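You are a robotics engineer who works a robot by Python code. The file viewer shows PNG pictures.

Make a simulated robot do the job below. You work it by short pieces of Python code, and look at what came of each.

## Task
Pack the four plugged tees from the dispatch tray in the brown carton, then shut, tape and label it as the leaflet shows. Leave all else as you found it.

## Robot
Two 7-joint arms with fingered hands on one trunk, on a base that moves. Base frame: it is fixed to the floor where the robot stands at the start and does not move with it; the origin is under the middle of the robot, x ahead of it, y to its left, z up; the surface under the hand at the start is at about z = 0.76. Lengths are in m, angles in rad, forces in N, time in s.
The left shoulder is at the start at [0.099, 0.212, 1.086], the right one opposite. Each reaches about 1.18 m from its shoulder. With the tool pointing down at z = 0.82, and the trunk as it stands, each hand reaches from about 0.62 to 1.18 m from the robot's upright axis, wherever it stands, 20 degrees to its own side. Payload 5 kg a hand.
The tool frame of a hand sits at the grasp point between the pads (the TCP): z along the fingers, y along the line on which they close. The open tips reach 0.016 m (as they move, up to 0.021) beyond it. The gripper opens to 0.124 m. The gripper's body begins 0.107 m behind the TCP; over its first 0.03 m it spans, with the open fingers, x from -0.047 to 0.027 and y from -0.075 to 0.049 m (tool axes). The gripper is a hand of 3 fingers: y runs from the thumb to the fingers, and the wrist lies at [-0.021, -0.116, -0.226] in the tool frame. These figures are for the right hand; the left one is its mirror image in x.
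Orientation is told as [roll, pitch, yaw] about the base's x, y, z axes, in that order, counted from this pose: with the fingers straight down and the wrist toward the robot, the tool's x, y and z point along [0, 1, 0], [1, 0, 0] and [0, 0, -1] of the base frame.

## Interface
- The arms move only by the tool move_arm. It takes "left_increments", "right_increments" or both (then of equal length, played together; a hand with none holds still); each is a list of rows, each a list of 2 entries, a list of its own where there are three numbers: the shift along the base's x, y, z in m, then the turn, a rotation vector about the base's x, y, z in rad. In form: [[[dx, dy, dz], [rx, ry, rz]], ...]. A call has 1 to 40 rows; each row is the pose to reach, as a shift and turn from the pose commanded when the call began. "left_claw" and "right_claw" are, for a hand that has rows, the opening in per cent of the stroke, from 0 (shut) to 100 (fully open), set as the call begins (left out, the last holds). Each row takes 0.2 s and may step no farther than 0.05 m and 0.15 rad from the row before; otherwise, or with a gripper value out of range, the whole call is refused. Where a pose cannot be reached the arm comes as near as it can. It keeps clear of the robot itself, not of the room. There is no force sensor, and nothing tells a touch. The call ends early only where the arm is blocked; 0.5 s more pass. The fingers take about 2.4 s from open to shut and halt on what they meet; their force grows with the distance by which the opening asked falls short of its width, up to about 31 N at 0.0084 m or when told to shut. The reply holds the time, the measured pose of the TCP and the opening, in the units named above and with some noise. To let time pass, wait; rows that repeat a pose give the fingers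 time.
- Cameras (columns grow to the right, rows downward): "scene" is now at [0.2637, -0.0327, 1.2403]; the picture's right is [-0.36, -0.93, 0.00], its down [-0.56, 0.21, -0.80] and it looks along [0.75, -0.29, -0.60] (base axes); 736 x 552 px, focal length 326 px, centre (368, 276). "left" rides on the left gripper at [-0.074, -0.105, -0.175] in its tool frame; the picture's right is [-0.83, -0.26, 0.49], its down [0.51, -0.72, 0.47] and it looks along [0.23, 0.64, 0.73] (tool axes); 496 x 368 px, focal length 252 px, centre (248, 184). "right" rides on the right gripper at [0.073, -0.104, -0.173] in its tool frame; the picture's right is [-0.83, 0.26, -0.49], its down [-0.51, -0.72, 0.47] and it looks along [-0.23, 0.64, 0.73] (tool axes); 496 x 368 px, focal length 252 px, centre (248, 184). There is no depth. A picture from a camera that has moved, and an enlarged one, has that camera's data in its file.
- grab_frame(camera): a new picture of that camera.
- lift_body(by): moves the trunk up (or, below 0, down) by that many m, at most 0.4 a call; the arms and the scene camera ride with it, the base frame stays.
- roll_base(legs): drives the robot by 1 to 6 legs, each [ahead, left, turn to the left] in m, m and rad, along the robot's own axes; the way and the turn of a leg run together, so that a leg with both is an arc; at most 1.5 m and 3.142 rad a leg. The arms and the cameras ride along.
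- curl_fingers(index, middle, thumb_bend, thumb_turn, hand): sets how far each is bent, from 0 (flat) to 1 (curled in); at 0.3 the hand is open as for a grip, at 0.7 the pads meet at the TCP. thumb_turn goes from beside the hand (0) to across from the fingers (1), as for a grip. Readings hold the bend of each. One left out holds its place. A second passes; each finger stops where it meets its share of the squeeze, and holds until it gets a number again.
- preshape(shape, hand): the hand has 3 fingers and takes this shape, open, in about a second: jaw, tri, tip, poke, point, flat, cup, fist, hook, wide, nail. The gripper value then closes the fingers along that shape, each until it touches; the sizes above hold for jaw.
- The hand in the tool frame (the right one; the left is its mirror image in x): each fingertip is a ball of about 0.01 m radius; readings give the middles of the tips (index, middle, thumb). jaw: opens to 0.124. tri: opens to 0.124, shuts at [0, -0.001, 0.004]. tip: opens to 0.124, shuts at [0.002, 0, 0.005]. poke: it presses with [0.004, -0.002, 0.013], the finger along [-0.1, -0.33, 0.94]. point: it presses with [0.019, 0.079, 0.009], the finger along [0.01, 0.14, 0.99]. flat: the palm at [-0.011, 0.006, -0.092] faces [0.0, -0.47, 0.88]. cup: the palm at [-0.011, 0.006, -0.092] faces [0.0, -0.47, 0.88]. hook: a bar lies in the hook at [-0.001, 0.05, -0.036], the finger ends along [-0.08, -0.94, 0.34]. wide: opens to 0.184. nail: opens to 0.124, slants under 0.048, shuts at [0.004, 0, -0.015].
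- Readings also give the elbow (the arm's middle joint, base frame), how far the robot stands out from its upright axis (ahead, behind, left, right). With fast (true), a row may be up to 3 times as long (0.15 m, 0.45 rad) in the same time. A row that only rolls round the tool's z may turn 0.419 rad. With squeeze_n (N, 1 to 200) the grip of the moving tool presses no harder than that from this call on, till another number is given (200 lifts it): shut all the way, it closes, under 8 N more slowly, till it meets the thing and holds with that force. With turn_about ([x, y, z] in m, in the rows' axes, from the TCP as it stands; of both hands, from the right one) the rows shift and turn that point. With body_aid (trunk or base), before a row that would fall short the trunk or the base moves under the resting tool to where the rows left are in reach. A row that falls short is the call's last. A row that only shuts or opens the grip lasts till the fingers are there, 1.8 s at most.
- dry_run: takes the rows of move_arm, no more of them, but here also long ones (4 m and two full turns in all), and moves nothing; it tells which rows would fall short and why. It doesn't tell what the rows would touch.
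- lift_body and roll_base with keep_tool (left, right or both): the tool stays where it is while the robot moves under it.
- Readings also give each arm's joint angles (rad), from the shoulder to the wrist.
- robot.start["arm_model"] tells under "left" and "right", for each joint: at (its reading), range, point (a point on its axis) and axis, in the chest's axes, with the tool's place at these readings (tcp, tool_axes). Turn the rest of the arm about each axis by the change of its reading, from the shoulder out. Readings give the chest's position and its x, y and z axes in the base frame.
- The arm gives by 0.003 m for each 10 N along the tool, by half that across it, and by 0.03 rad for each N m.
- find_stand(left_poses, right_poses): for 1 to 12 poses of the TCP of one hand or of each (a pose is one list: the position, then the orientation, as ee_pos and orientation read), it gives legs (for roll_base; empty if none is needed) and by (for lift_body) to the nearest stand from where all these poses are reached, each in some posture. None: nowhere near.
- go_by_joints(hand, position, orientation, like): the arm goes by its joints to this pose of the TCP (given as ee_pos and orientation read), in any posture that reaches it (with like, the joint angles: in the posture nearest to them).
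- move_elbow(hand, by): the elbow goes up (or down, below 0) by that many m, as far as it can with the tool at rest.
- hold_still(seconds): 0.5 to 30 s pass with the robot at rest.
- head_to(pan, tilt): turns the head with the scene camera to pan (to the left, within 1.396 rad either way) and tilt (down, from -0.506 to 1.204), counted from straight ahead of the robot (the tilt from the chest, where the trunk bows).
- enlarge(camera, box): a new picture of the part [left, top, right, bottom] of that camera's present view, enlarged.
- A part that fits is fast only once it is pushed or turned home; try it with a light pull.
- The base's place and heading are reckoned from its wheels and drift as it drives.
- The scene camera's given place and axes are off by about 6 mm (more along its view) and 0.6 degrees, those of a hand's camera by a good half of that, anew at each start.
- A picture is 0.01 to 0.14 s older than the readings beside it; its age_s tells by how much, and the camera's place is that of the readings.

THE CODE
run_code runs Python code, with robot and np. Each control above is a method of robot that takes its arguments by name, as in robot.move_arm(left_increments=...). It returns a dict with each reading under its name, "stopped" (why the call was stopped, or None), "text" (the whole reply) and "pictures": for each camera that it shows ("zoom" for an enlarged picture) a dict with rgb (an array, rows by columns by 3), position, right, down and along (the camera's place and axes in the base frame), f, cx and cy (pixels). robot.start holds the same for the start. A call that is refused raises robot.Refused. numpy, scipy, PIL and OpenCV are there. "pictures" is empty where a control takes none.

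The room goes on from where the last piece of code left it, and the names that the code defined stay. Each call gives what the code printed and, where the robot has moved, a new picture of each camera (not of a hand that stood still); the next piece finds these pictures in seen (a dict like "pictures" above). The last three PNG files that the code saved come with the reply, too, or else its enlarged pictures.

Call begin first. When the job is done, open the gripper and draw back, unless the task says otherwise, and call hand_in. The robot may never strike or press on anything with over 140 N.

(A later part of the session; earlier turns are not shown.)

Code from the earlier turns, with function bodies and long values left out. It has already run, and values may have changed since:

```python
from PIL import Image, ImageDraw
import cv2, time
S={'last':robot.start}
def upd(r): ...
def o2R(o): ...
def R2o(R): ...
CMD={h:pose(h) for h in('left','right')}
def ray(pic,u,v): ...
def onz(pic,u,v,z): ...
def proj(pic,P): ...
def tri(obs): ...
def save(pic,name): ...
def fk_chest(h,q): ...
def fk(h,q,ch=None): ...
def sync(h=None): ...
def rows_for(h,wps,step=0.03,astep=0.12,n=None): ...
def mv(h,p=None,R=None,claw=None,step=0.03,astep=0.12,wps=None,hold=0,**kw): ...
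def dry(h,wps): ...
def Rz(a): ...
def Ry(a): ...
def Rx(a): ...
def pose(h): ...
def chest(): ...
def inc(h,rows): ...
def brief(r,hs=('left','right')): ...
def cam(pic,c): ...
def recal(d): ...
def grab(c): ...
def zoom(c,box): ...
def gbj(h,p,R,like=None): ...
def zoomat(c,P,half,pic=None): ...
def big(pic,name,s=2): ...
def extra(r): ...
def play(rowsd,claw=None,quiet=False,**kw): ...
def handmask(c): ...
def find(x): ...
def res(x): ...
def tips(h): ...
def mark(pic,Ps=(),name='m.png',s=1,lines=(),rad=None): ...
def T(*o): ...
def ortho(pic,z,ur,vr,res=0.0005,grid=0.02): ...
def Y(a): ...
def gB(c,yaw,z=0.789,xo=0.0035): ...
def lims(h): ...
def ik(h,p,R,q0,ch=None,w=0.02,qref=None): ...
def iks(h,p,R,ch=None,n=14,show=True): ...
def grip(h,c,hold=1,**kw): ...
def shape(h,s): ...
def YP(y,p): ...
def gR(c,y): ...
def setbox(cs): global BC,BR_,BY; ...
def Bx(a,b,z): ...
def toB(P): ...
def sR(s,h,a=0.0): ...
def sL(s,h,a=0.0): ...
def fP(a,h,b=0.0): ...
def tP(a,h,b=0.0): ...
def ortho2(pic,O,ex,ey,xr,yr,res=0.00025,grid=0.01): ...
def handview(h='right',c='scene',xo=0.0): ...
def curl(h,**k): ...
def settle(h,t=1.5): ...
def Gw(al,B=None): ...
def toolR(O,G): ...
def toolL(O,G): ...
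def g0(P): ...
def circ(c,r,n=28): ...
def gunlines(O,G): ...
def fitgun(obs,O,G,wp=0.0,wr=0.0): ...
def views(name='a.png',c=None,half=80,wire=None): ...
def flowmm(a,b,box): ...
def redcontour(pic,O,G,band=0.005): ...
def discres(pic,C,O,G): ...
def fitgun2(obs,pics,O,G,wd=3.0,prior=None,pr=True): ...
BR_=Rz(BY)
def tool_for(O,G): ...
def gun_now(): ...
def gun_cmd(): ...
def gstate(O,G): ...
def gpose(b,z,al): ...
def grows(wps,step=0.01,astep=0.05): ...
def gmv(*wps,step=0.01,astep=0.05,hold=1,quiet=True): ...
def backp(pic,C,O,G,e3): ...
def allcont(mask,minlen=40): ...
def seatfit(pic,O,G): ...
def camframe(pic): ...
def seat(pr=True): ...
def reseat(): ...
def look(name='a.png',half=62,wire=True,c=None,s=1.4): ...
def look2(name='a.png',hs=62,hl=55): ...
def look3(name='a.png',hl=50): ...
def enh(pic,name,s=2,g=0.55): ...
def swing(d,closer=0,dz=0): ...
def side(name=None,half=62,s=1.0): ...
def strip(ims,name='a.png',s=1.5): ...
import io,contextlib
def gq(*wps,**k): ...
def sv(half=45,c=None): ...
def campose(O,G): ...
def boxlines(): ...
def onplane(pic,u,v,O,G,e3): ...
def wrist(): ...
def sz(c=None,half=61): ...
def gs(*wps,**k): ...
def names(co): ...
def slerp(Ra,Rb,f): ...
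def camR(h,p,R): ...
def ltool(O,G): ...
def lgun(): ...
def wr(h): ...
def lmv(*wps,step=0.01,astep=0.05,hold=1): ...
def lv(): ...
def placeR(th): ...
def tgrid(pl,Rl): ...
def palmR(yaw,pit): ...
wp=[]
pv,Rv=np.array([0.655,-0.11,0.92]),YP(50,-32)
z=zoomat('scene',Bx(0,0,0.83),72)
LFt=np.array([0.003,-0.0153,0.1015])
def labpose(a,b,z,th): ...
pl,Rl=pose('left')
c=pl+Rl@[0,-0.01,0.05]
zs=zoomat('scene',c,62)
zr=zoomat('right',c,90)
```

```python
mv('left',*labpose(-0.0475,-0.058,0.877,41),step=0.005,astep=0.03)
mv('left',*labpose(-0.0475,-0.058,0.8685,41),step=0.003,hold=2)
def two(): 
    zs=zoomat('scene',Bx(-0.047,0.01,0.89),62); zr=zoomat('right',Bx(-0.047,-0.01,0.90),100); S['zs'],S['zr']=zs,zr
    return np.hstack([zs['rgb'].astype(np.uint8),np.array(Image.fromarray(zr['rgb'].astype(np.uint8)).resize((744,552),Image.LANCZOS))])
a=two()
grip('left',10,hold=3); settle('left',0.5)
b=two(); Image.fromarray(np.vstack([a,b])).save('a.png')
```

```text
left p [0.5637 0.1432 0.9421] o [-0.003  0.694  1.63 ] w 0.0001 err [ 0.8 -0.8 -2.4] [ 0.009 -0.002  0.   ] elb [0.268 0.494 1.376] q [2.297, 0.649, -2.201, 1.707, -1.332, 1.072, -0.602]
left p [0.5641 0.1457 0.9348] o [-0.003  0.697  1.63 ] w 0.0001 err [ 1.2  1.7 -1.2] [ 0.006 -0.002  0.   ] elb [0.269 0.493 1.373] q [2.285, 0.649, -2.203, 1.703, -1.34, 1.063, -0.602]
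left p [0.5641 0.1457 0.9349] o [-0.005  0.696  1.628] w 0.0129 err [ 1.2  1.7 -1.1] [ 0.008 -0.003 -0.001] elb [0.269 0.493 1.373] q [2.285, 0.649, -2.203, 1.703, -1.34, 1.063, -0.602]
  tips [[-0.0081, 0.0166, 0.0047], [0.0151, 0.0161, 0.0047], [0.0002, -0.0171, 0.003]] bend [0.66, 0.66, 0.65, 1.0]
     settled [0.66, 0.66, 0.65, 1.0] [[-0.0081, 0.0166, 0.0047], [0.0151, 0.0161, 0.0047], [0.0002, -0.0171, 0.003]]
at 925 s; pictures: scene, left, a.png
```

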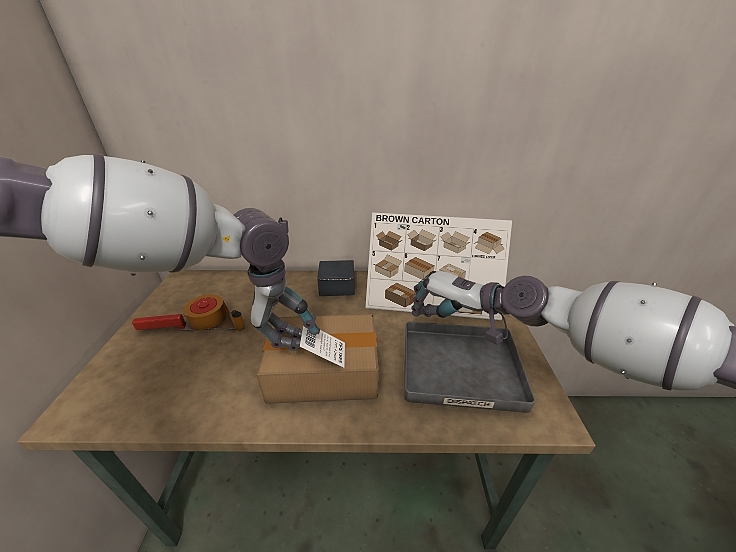

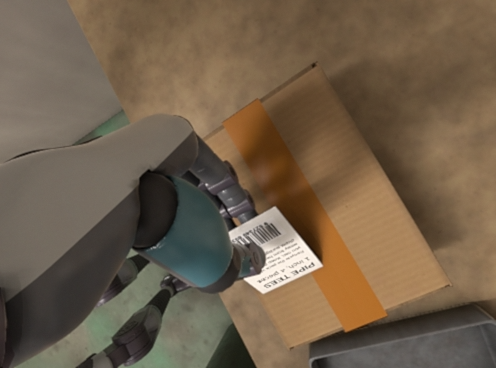

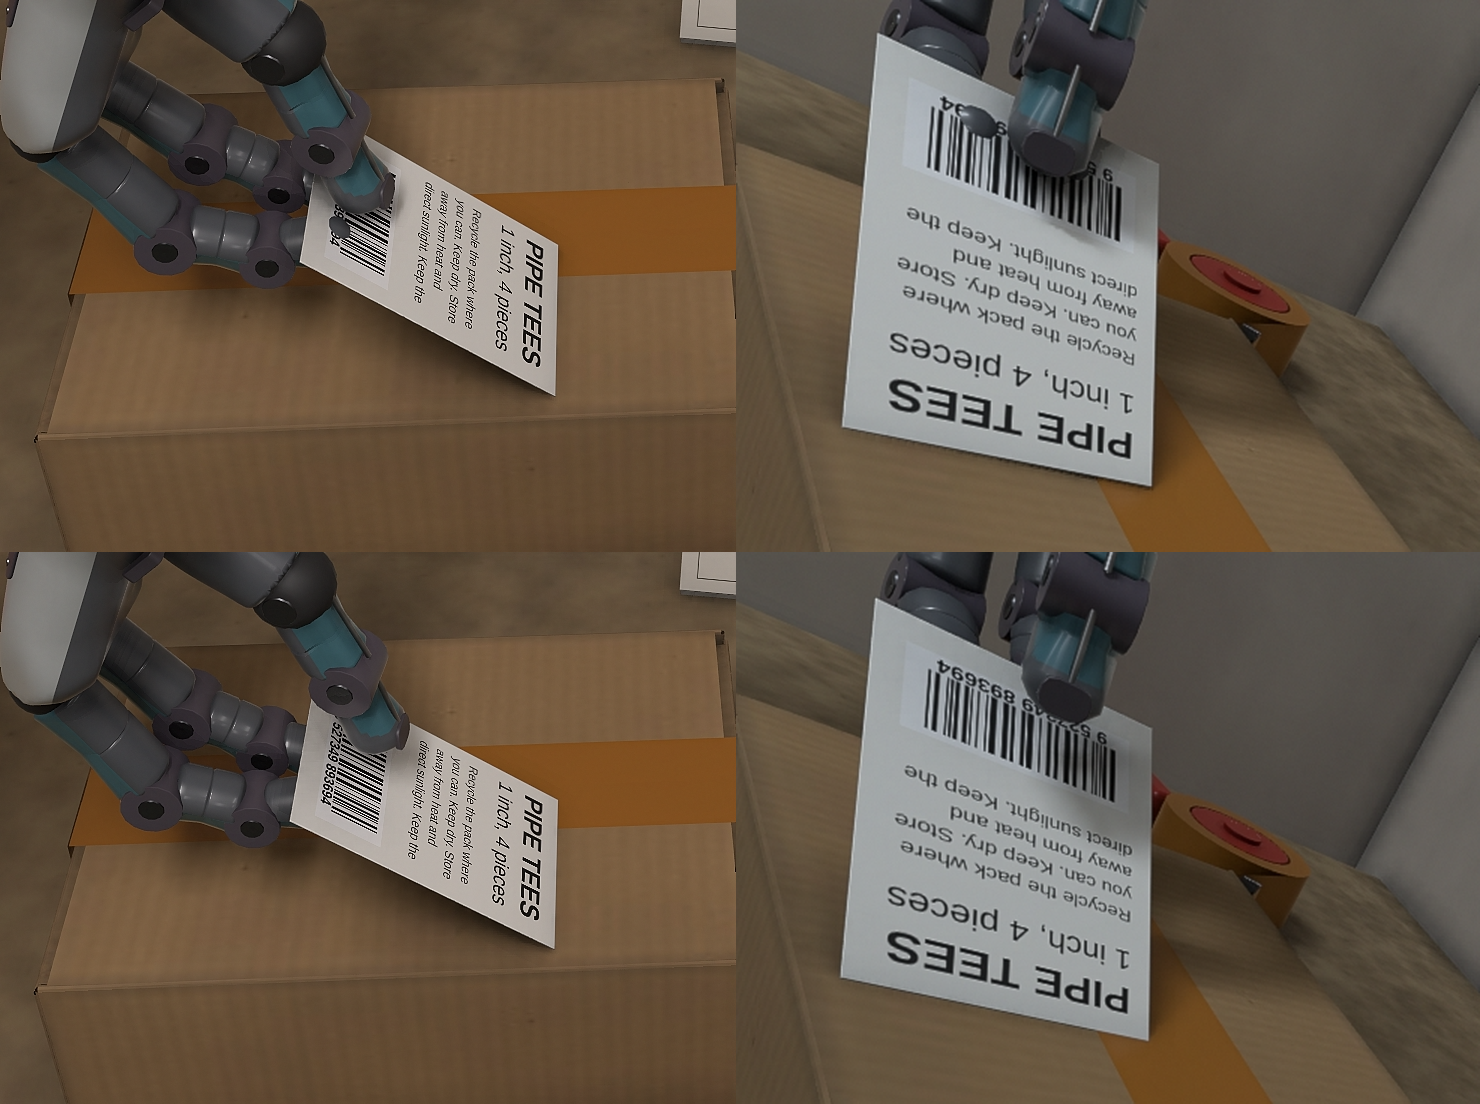

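```python
pl,Rl=CMD['left']; dW=BR_@np.array([0,np.cos(np.radians(40)),np.sin(np.radians(40))])
mv('left',pl+0.007*dW,Rl,step=0.004,hold=1)
Image.fromarray(two()).save('a.png')
```

```text
left p [0.562  0.1506 0.9371] o [-0.005  0.696  1.629] w 0.0129 err [-0.6  1.2 -3.4] [ 0.008 -0.003  0.   ] elb [0.265 0.498 1.372] q [2.292, 0.66, -2.201, 1.705, -1.339, 1.07, -0.611]
at 926 s; pictures: scene, left, a.png
```

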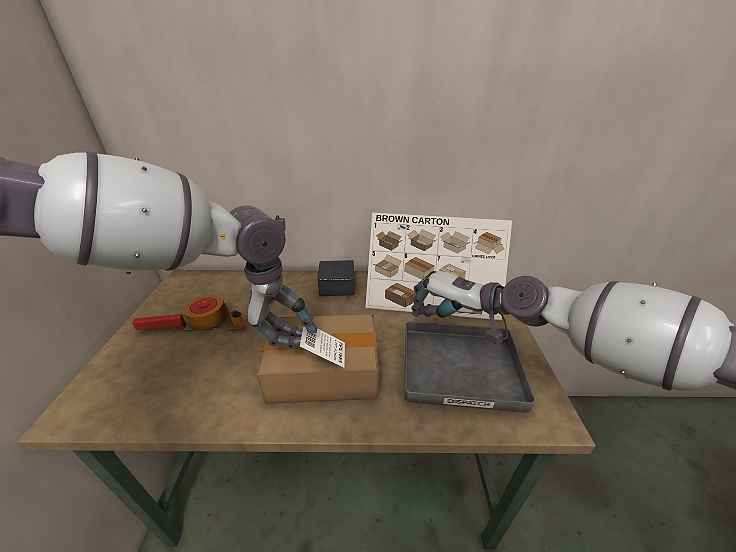

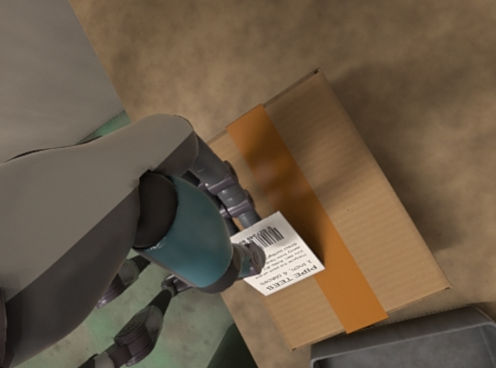

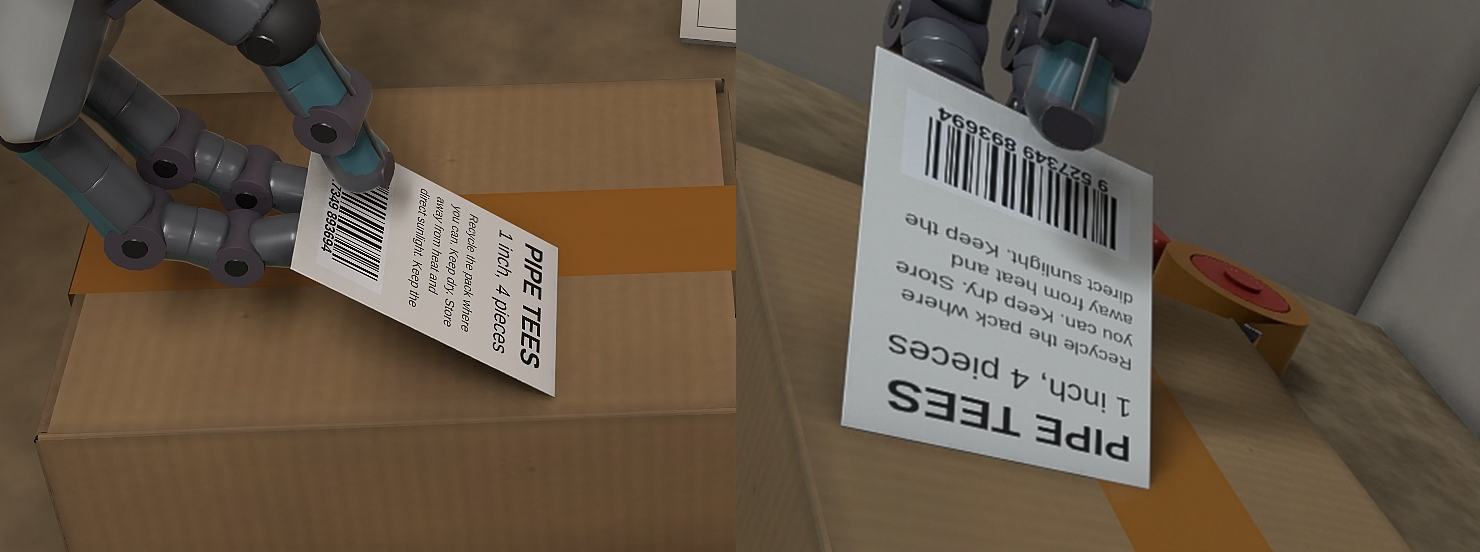

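```python
pl,Rl=CMD['left']; piv=Bx(-0.0475,-0.058,0.8655); tp=tips('left'); tm=(tp[0]+tp[1])/2; d=BR_.T@(tm-piv); rad=np.hypot(d[1],d[2]); an=np.arctan2(d[2],d[1]); print(rad,np.degrees(an))
wp=[(pl+BR_@np.array([0,(rad-0.001)*np.cos(a_)-d[1],(rad-0.001)*np.sin(a_)-d[2]]),Rl) for a_ in np.linspace(an,np.radians(15),6)[1:]]
mv('left',wps=wp,step=0.004,hold=1); print(np.array([toB(t) for t in tips('left')]).round(4))
Image.fromarray(two()).save('a.png')
```

```text
0.10973248843463346 31.599168043653698
left p [0.5636 0.162  0.9099] o [-0.001  0.698  1.631] w 0.0129 err [ 1.7  1.1 -1.3] [ 0.005 -0.    -0.   ] elb [0.265 0.511 1.35 ] q [2.257, 0.689, -2.173, 1.707, -1.388, 1.073, -0.611]
[[-0.0346  0.0469  0.8956]
 [-0.0578  0.0465  0.8959]
 [-0.0429  0.0222  0.9186]]
at 928 s; pictures: scene, left, a.png
```

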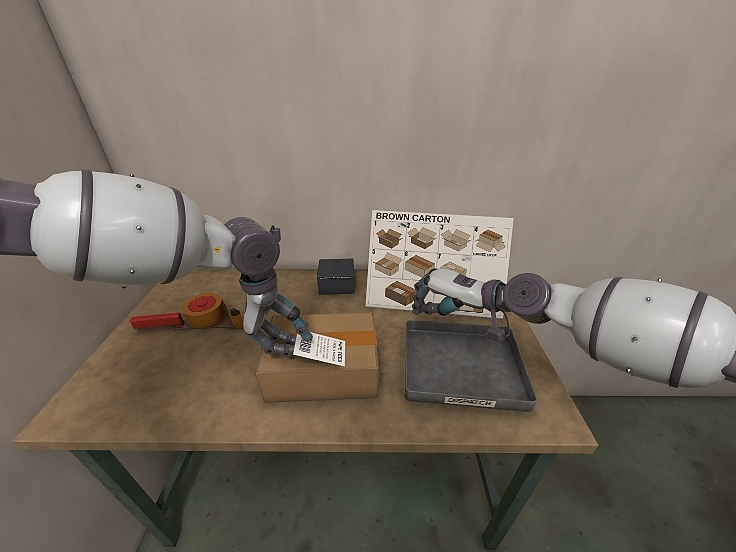

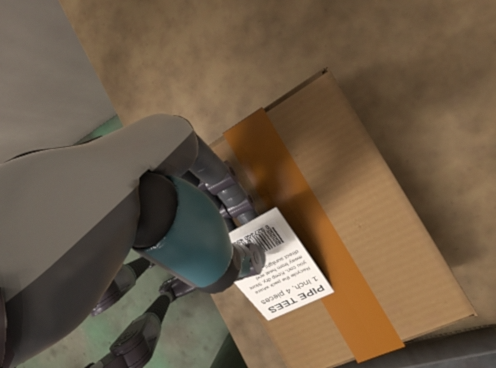

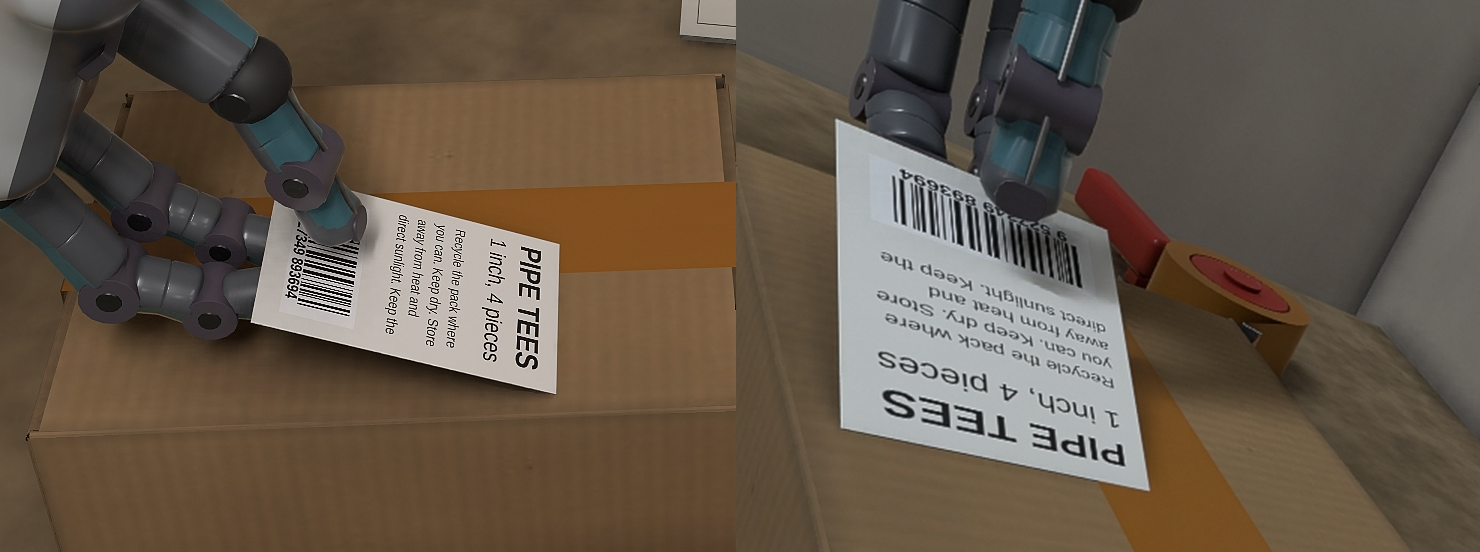

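```python
def faredge():
    zs=zoomat('scene',Bx(-0.047,0.0,0.866),62); S['zs']=zs; g=zs['rgb'].astype(float); m=(g.min(2)>150).astype(np.uint8)
    m=cv2.morphologyEx(m,cv2.MORPH_CLOSE,np.ones((15,15),np.uint8)); n,lab,st,_=cv2.connectedComponentsWithStats(m); u,v=proj(zs,Bx(-0.047,-0.04,0.872)).astype(int); k=lab[v,u]
    ys,xs=np.nonzero(lab==k); i=np.argmax(xs+ys*0.5); j=np.argmax(xs-ys*0.5)
    print('far corners',toB(onz(zs,xs[i]+1,ys[i]+1,0.8655)).round(4),toB(onz(zs,xs[j]+1,ys[j],0.8655)).round(4))
faredge()
pl,Rl=CMD['left']; dW=BR_@np.array([0,np.cos(np.radians(20)),np.sin(np.radians(20))])
mv('left',pl+0.005*dW,Rl,step=0.005,hold=1); faredge()
Image.fromarray(two()).save('a.png')
```

```text
far corners [-0.0851 -0.0587  0.8655] [-0.0104 -0.0599  0.8655]
left p [0.5627 0.1659 0.9111] o [-0.003  0.698  1.631] w 0.0129 err [ 1.1  0.3 -1.8] [ 0.005 -0.002  0.001] elb [0.26  0.514 1.345] q [2.258, 0.698, -2.173, 1.709, -1.388, 1.077, -0.616]
far corners [-0.0851 -0.0589  0.8655] [-0.0103 -0.0594  0.8655]
at 929 s; pictures: scene, left, a.png
```

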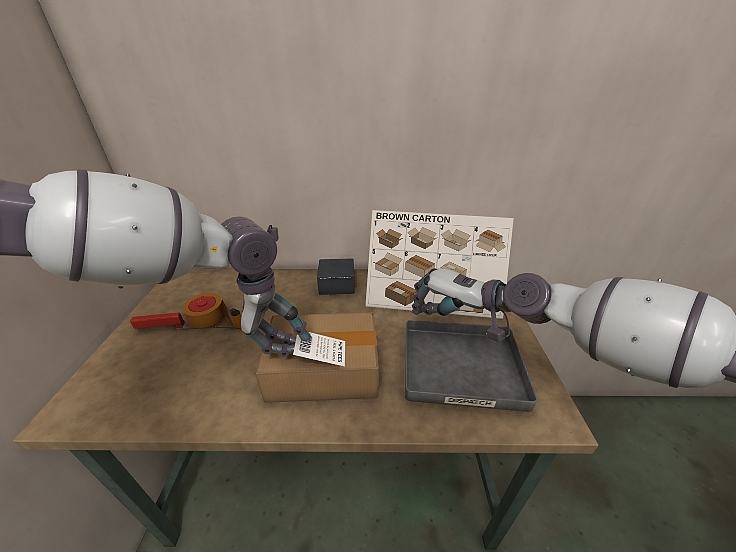

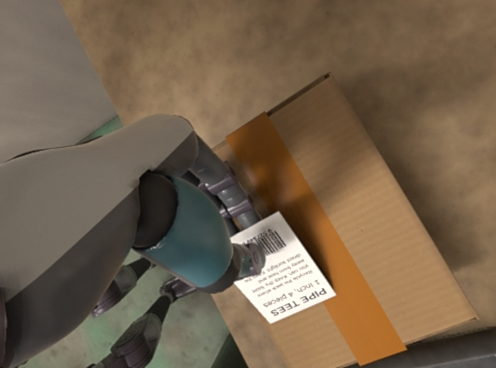

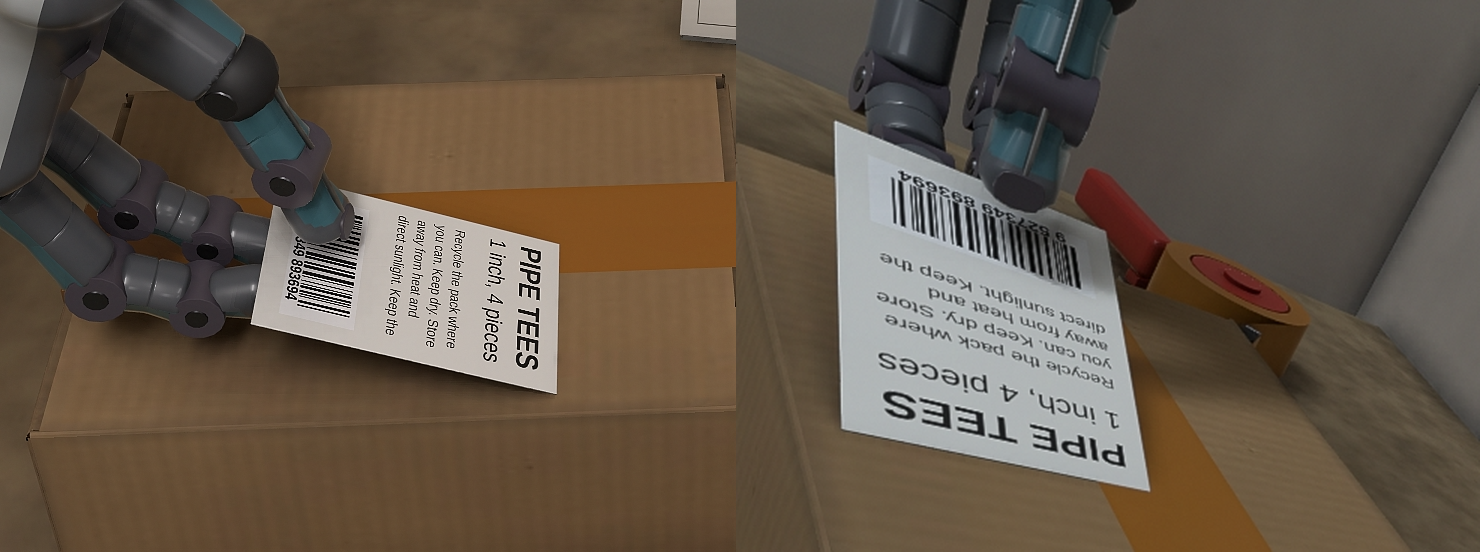

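```python
pl,Rl=CMD['left']
mv('left',pl+BR_@[0,0.03,0.0],Rl,step=0.006,hold=2)
mv('left',pl+BR_@[0,0.06,0.05],Rl,step=0.02,hold=1); faredge()
Image.fromarray(two()).save('a.png')
```

```text
left p [0.5615 0.1969 0.9104] o [-0.003  0.698  1.629] w 0.0129 err [ 1.7  1.3 -2.5] [ 0.005 -0.002 -0.001] elb [0.245 0.531 1.343] q [2.26, 0.749, -2.175, 1.71, -1.395, 1.086, -0.66]
left p [0.5589 0.2273 0.962 ] o [-0.004  0.698  1.63 ] w 0.0129 err [ 1.   1.8 -0.9] [ 0.006 -0.003  0.001] elb [0.22  0.555 1.364] q [2.346, 0.813, -2.168, 1.733, -1.351, 1.157, -0.714]
far corners [-0.0854 -0.0643  0.8655] [-0.0106 -0.062   0.8655]
at 931 s; pictures: scene, left, a.png
```

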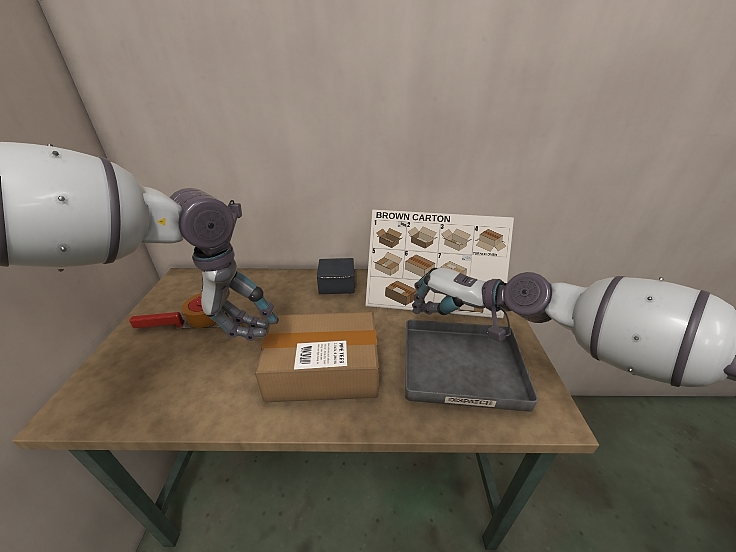

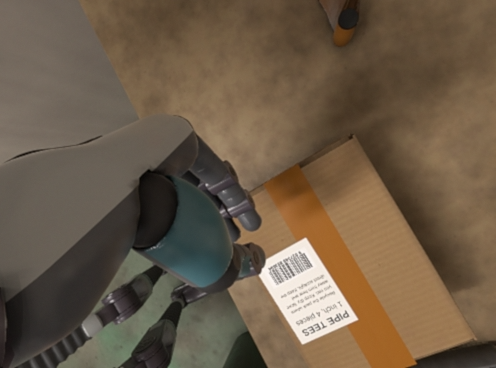

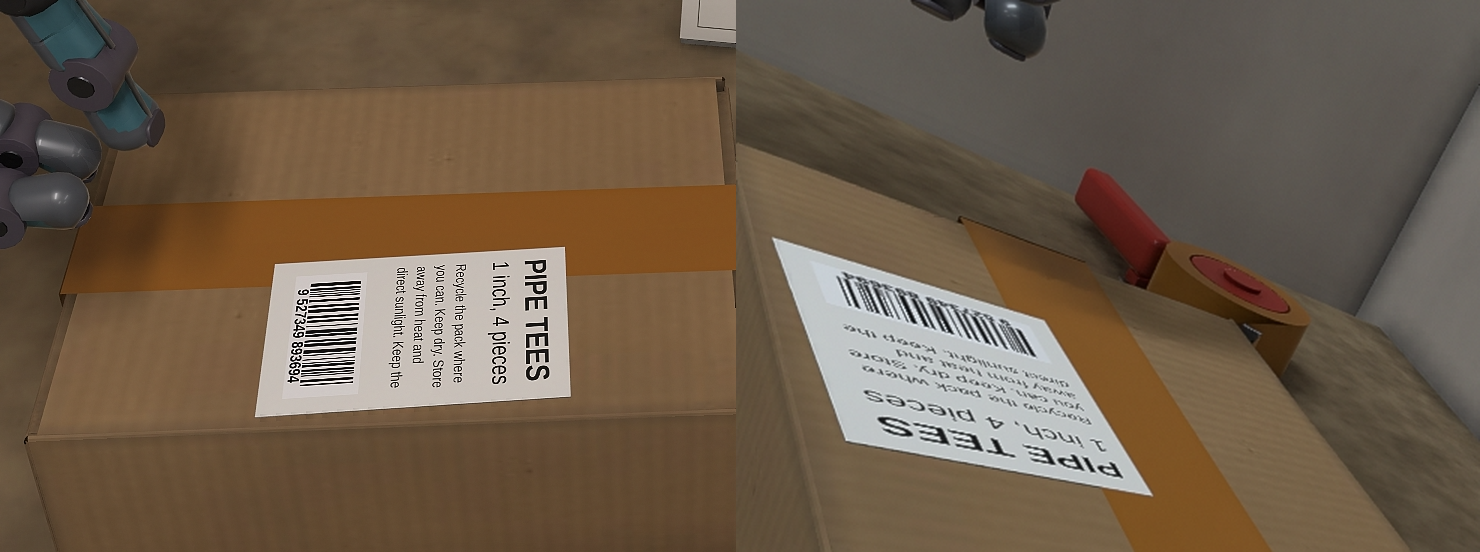

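```python
zs=S['zs']
print([toB(onz(zs,u,v,0.8658)).round(4) for u,v in[(275,264),(565,247),(571,397),(255,417)]])
pl,Rl=CMD['left']; mv('left',pl+BR_@[0,0.10,0.04],Rl,claw=30,squeeze_n=200)
RD2=BR_@Y(0)
wp=[(Bx(-0.02,-0.15,0.96),YP(25,-15)),(Bx(-0.05,-0.002,0.92),RD2)]
t=dry('right',wp+[(Bx(a_,b_,0.875),RD2) for a_,b_ in[(-0.05,0),(-0.07,0.04),(-0.03,-0.04)]]); print(t)
if t.startswith('every'):
    mv('right',wps=wp,hold=1); print(np.array([toB(t) for t in tips('right')]).round(4))
    mv('right',Bx(-0.05,-0.002,0.885),RD2,step=0.012)
    mv('right',Bx(-0.05,-0.002,0.874),RD2,step=0.003,hold=4); print(np.array([toB(t) for t in tips('right')]).round(4))
    z=zoomat('scene',Bx(-0.047,0.0,0.866),62); enh(z,'a.png',1.3)
```

```text
[array([-0.0136,  0.0515,  0.8658]), array([-0.0105, -0.0621,  0.8658]), array([-0.0858, -0.0644,  0.8658]), array([-0.0888,  0.0494,  0.8658])]
left p [0.5542 0.3248 1.0004] o [-0.003  0.698  1.63 ] w 0.0349 err [ 2.4 -0.6 -2.5] [ 0.005 -0.002  0.   ] elb [0.164 0.603 1.363] q [2.405, 0.967, -2.173, 1.707, -1.335, 1.25, -0.887]
every row is in reach
right fingertips at the last pose, as now bent (base frame): [[0.588, -0.06, 0.87], [0.586, -0.084, 0.869], [0.584, -0.071, 0.874]]
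right p [0.5576 0.1216 0.9193] o [-0.004  0.001  0.062] w 0.0001 err [-1.1 -0.8 -0.7] [-0.004  0.001  0.001] elb [ 0.279 -0.291  1.002] q [1.363, 0.269, -1.059, 1.775, 0.398, -1.651, 1.037]
[[-0.0479  0.0052  0.9152]
 [-0.0455 -0.0183  0.9141]
 [-0.0498 -0.0068  0.9192]]
right p [0.5593 0.1227 0.8841] o [-0.004  0.001  0.062] w 0.0001 err [ 0.5  0.2 -0.9] [-0.004  0.001  0.001] elb [ 0.27  -0.295  0.989] q [1.332, 0.276, -1.086, 1.747, 0.368, -1.595, 1.045]
right p [0.558  0.1222 0.8796] o [-0.004 -0.004  0.063] w 0.0001 err [-0.7 -0.3  5.6] [-0.004 -0.004  0.002] elb [ 0.267 -0.294  0.986] q [1.323, 0.276, -1.087, 1.744, 0.358, -1.585, 1.045]
[[-0.0474  0.0057  0.8755]
 [-0.046  -0.0186  0.8756]
 [-0.0493 -0.0062  0.8795]]
at 939 s; pictures: scene, right, left, a.png
```

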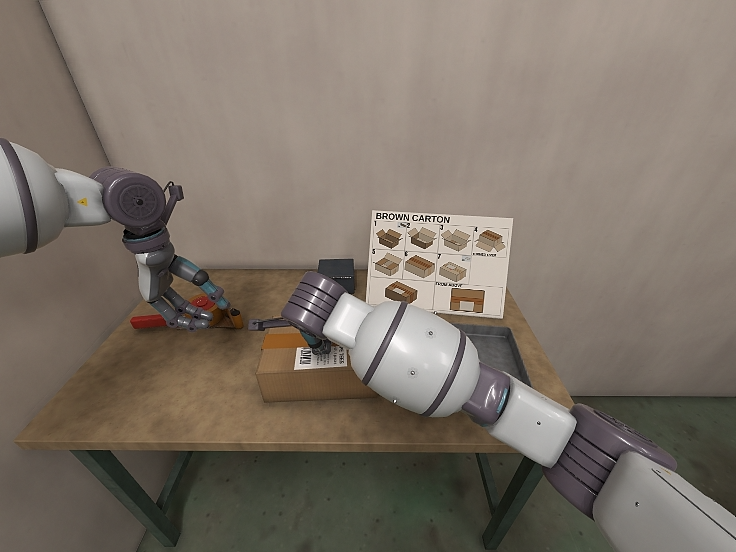

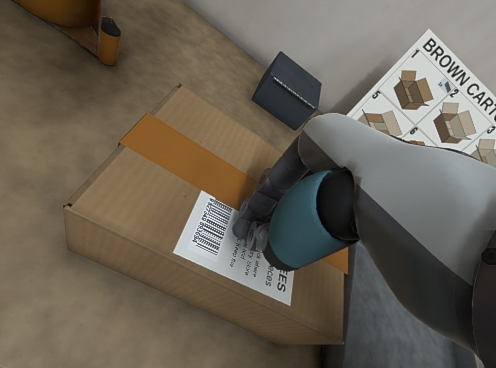

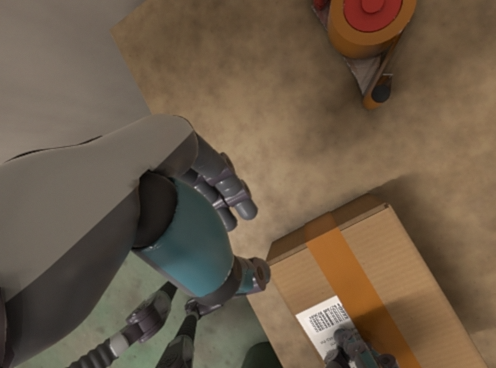

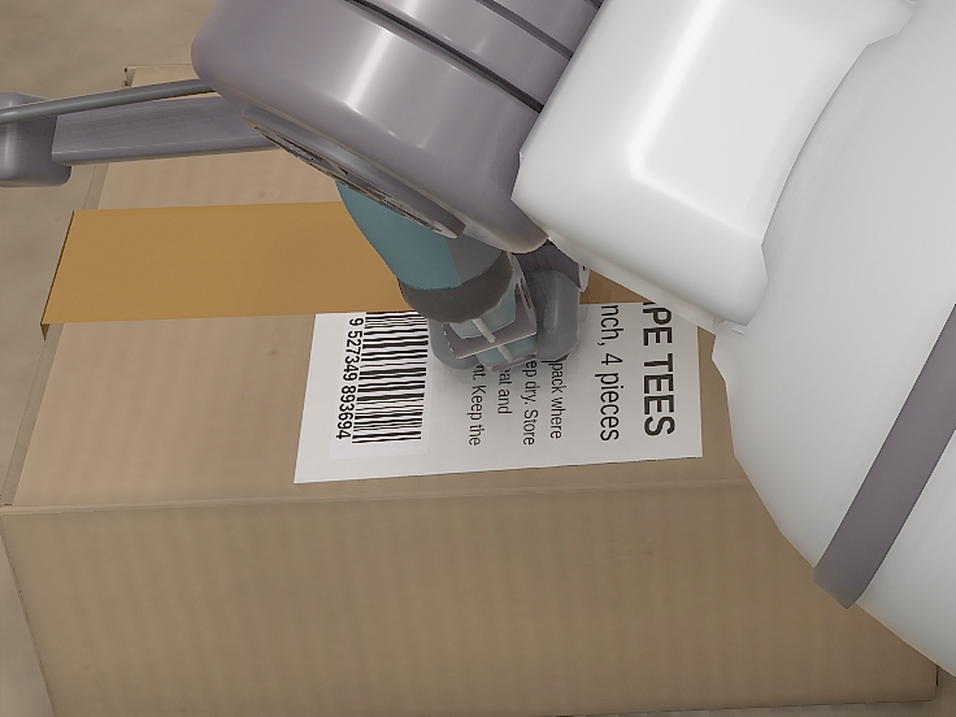

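```python
mv('right',Bx(-0.05,-0.002,0.90),RD2,step=0.008); mv('right',Bx(-0.03,-0.06,0.92),RD2,hold=1)
r=zoomat('right',Bx(-0.05,0,0.866),70); enh(r,'a.png',2)
```

```text
right p [0.5592 0.1221 0.8996] o [-0.003 -0.001  0.061] w 0.0001 err [ 0.5 -0.4 -0.4] [-0.003 -0.001 -0.   ] elb [ 0.273 -0.294  0.996] q [1.349, 0.276, -1.08, 1.761, 0.384, -1.616, 1.047]
right p [0.5824 0.0649 0.9191] o [-0.001 -0.001  0.061] w 0.0001 err [ 0.2 -0.9 -0.9] [-0.001 -0.001 -0.   ] elb [ 0.269 -0.334  1.007] q [1.356, 0.36, -1.016, 1.782, 0.442, -1.593, 0.976]
at 942 s; pictures: scene, right, a.png
```

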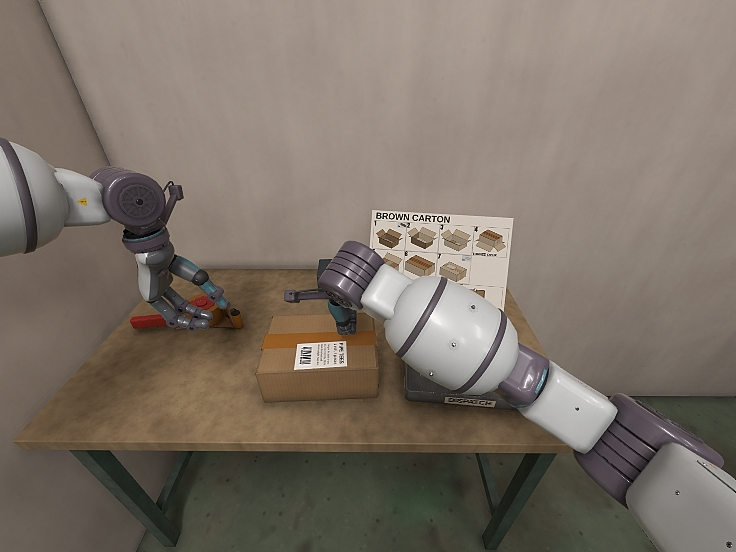

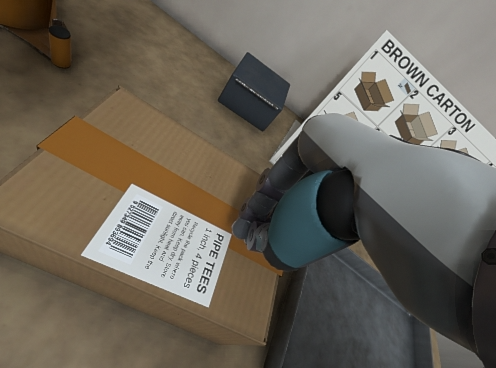

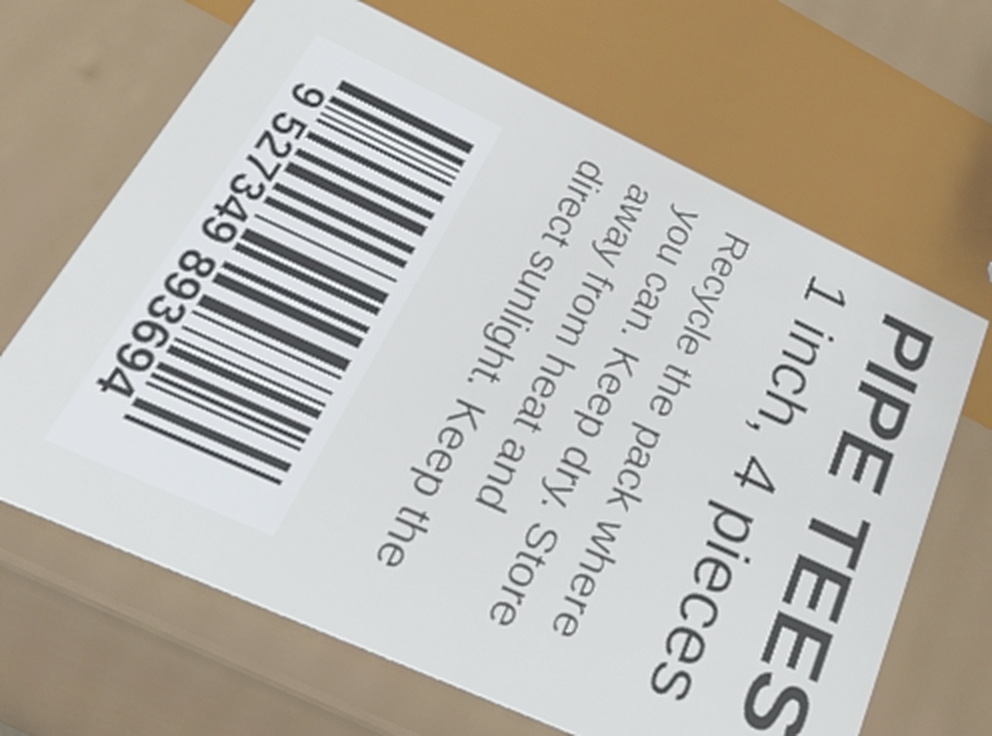

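```python
def press(a_,b_,z_=0.875,hold=3):
    with contextlib.redirect_stdout(io.StringIO()):
        mv('right',Bx(a_,b_,0.888),RD2,step=0.02)
        mv('right',Bx(a_,b_,z_),RD2,step=0.004,hold=hold); e=wr('right')[1]; ok=S['ok']
        mv('right',Bx(a_,b_,0.888),RD2,step=0.007)
    print((a_,b_),ok,e)
for a_,b_ in[(-0.053,-0.035),(-0.053,0.031),(-0.029,0.031),(-0.027,-0.002),(-0.026,-0.035),(-0.077,-0.036),(-0.078,-0.002),(-0.079,0.030)]:
    press(a_,b_)
mv('right',Bx(-0.03,-0.08,0.93),RD2,hold=1)
zs=zoomat('scene',Bx(-0.047,0.0,0.866),62); mark(zs,[Bx(*q_,0.8658) for q_ in[(-0.0136,0.0515),(-0.0105,-0.0621),(-0.0858,-0.0644),(-0.0888,0.0494)]],'a.png',1.5,boxlines());
```

```text
(-0.053, -0.035) True [-0.6 -0.9  5.6]
(-0.053, 0.031) True [0.4 0.1 5.4]
(-0.029, 0.031) True [ 0.1 -1.   5.5]
(-0.027, -0.002) True [-1.4 -0.3  5.2]
(-0.026, -0.035) True [-0.7  0.2  6. ]
(-0.077, -0.036) True [ 0.3 -0.3  3.8]
(-0.078, -0.002) True [ 0.7 -0.5  6.7]
(-0.079, 0.03) True [ 0.7 -0.6  6.1]
right p [0.5837 0.0463 0.9289] o [-0.002  0.001  0.065] w 0.0001 err [ 0.3  0.5 -1.1] [-0.002  0.001  0.004] elb [ 0.27  -0.351  1.012] q [1.363, 0.393, -1.0, 1.803, 0.469, -1.595, 0.963]
at 970 s; pictures: scene, right, a.png
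```

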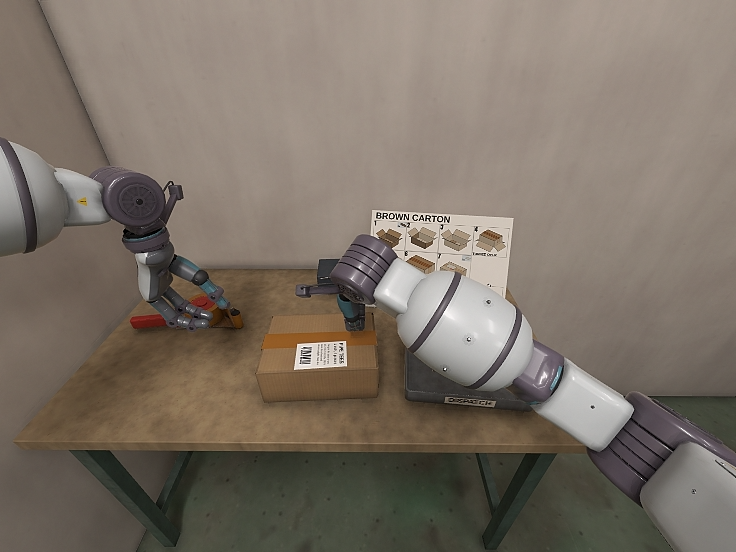

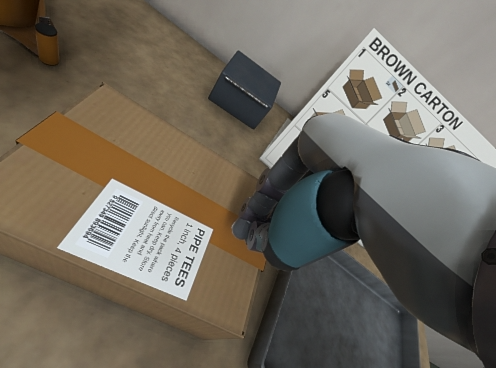

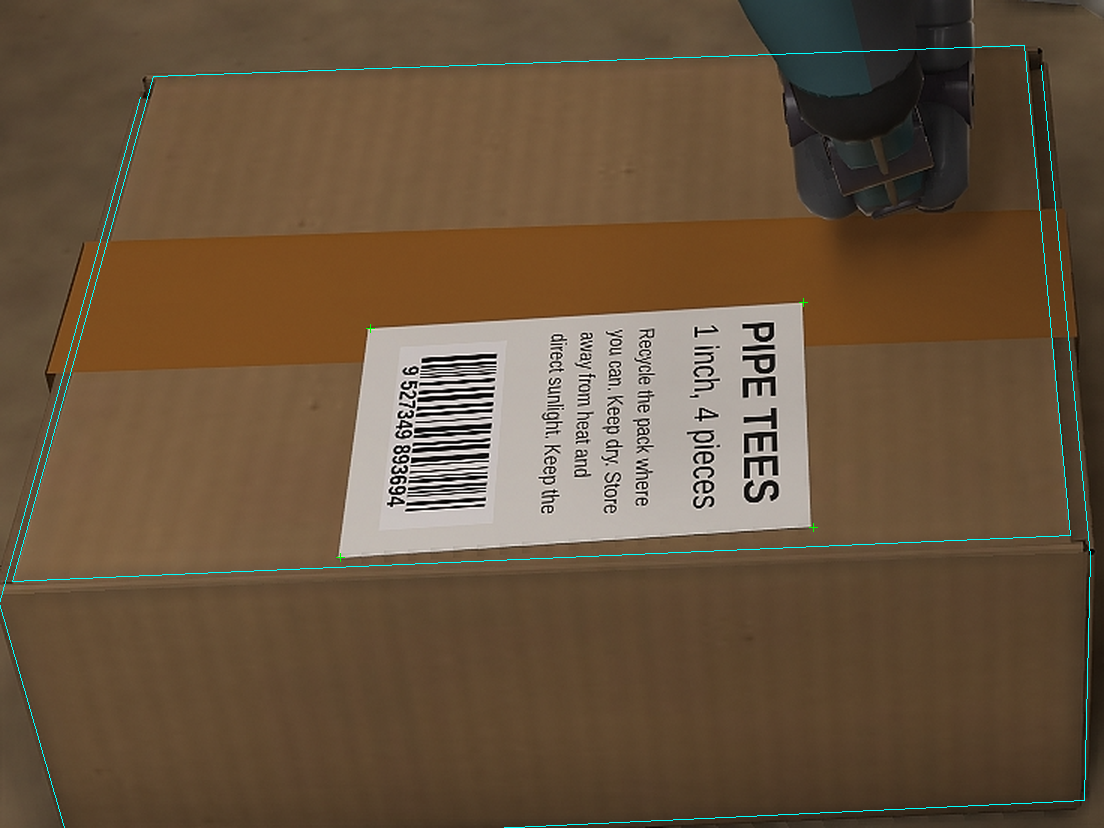

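```python
def rub(a_,b0,b1,z_=0.8775):
    with contextlib.redirect_stdout(io.StringIO()):
        mv('right',Bx(a_,b0,0.89),RD2,step=0.02)
        mv('right',Bx(a_,b0,z_),RD2,step=0.004,hold=1); e0=wr('right')[1]
        mv('right',Bx(a_,b1,z_),RD2,step=0.007,hold=1); e1=wr('right'); ok=S['ok']
        mv('right',Bx(a_,b1,0.892),RD2,step=0.007)
    print((a_,b0,b1),ok,e0,e1)
rub(-0.053,-0.036,0.034)
mv('right',Bx(-0.03,-0.08,0.93),RD2,hold=1)
zs=zoomat('scene',Bx(-0.047,0.0,0.866),62); mark(zs,[Bx(*q_,0.8658) for q_ in[(-0.0136,0.0515),(-0.0105,-0.0621),(-0.0858,-0.0644),(-0.0888,0.0494)]],'a.png',1.5,boxlines());
```

```text
(-0.053, -0.036, 0.034) True [ 1.4 -2.4  1.8] (array([-0.005 , -0.004 ,  0.0009]), array([ 0.4, -1.5,  2.2]))
right p [0.5859 0.048  0.9304] o [-0.001 -0.001  0.066] w 0.0001 err [2.5 2.2 0.4] [-0.001 -0.001  0.005] elb [ 0.267 -0.348  1.013] q [1.361, 0.386, -0.993, 1.798, 0.464, -1.597, 0.956]
at 977 s; pictures: scene, a.png
```

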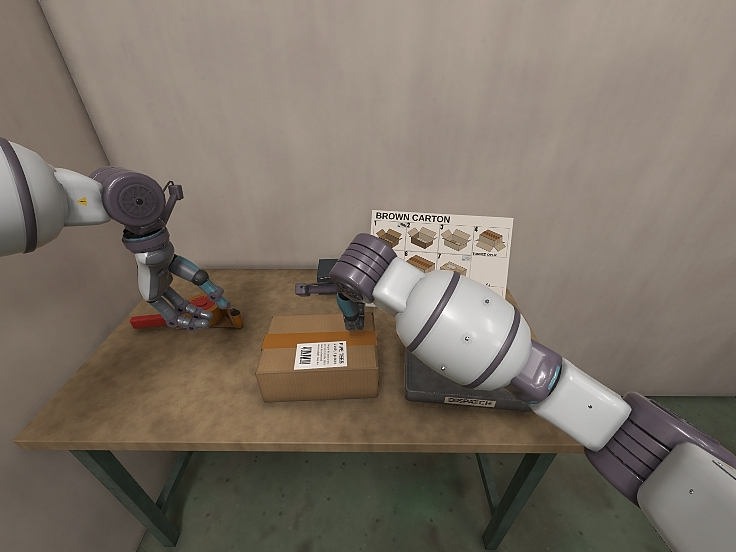

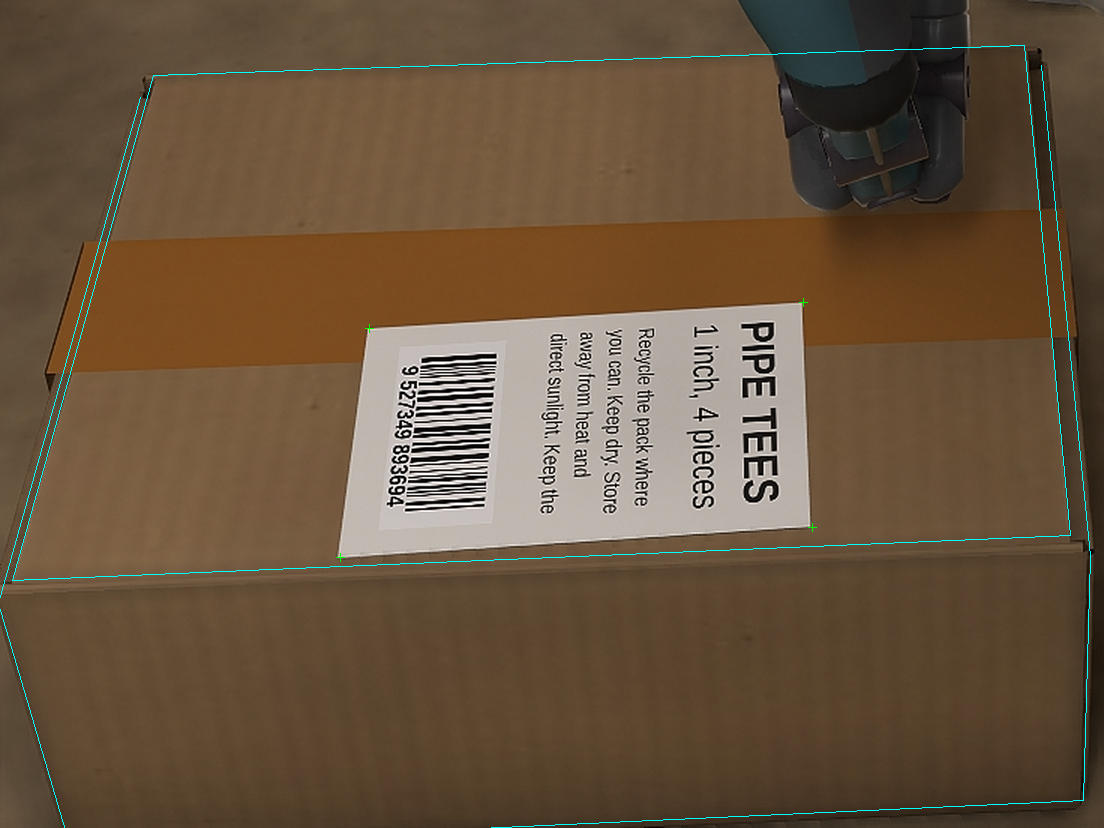

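```python
rub(-0.029,-0.036,0.034,0.877); rub(-0.077,-0.037,0.033,0.877)
rub(0.002,-0.10,0.108,0.877)
mv('right',wps=[(Bx(0,0.05,0.94),RD2),(Bx(-0.02,-0.12,0.97),YP(20,-10)),(np.array([0.66,-0.17,0.95]),YP(50,-18))],hold=1)
zs=zoomat('scene',Bx(0,0.0,0.84),72); mark(zs,[Bx(*q_,0.8658) for q_ in[(-0.0136,0.0515),(-0.0105,-0.0621),(-0.0858,-0.0644),(-0.0888,0.0494)]],'a.png',1.5,boxlines());
r=zoomat('right',Bx(0,-0.05,0.85),120); enh(r,'b.png',2)
```

```text
(-0.029, -0.036, 0.034) True [-0.2 -1.1  3.1] (array([-0.007 , -0.003 ,  0.0009]), array([ 0.3, -2.5,  3.8]))
(-0.077, -0.037, 0.033) True [-0.1 -0.2  2.9] (array([-0.008 , -0.005 , -0.0021]), array([-0.4, -2.5,  3.7]))
(0.002, -0.1, 0.108) True [ 1.1 -0.7  3.4] (array([-0.006 , -0.    ,  0.0029]), array([ 1.1, -0.5,  2.6]))
right p [ 0.6604 -0.1688  0.9496] o [-0.003 -0.315  0.878] w 0.0001 err [ 0.4  1.2 -0.4] [-0.001 -0.003  0.004] elb [ 0.172 -0.533  1.068] q [1.321, 0.831, -0.853, 1.593, 1.468, -0.833, -0.414]
at 1003 s; pictures: scene, right, a.png, b.png
```

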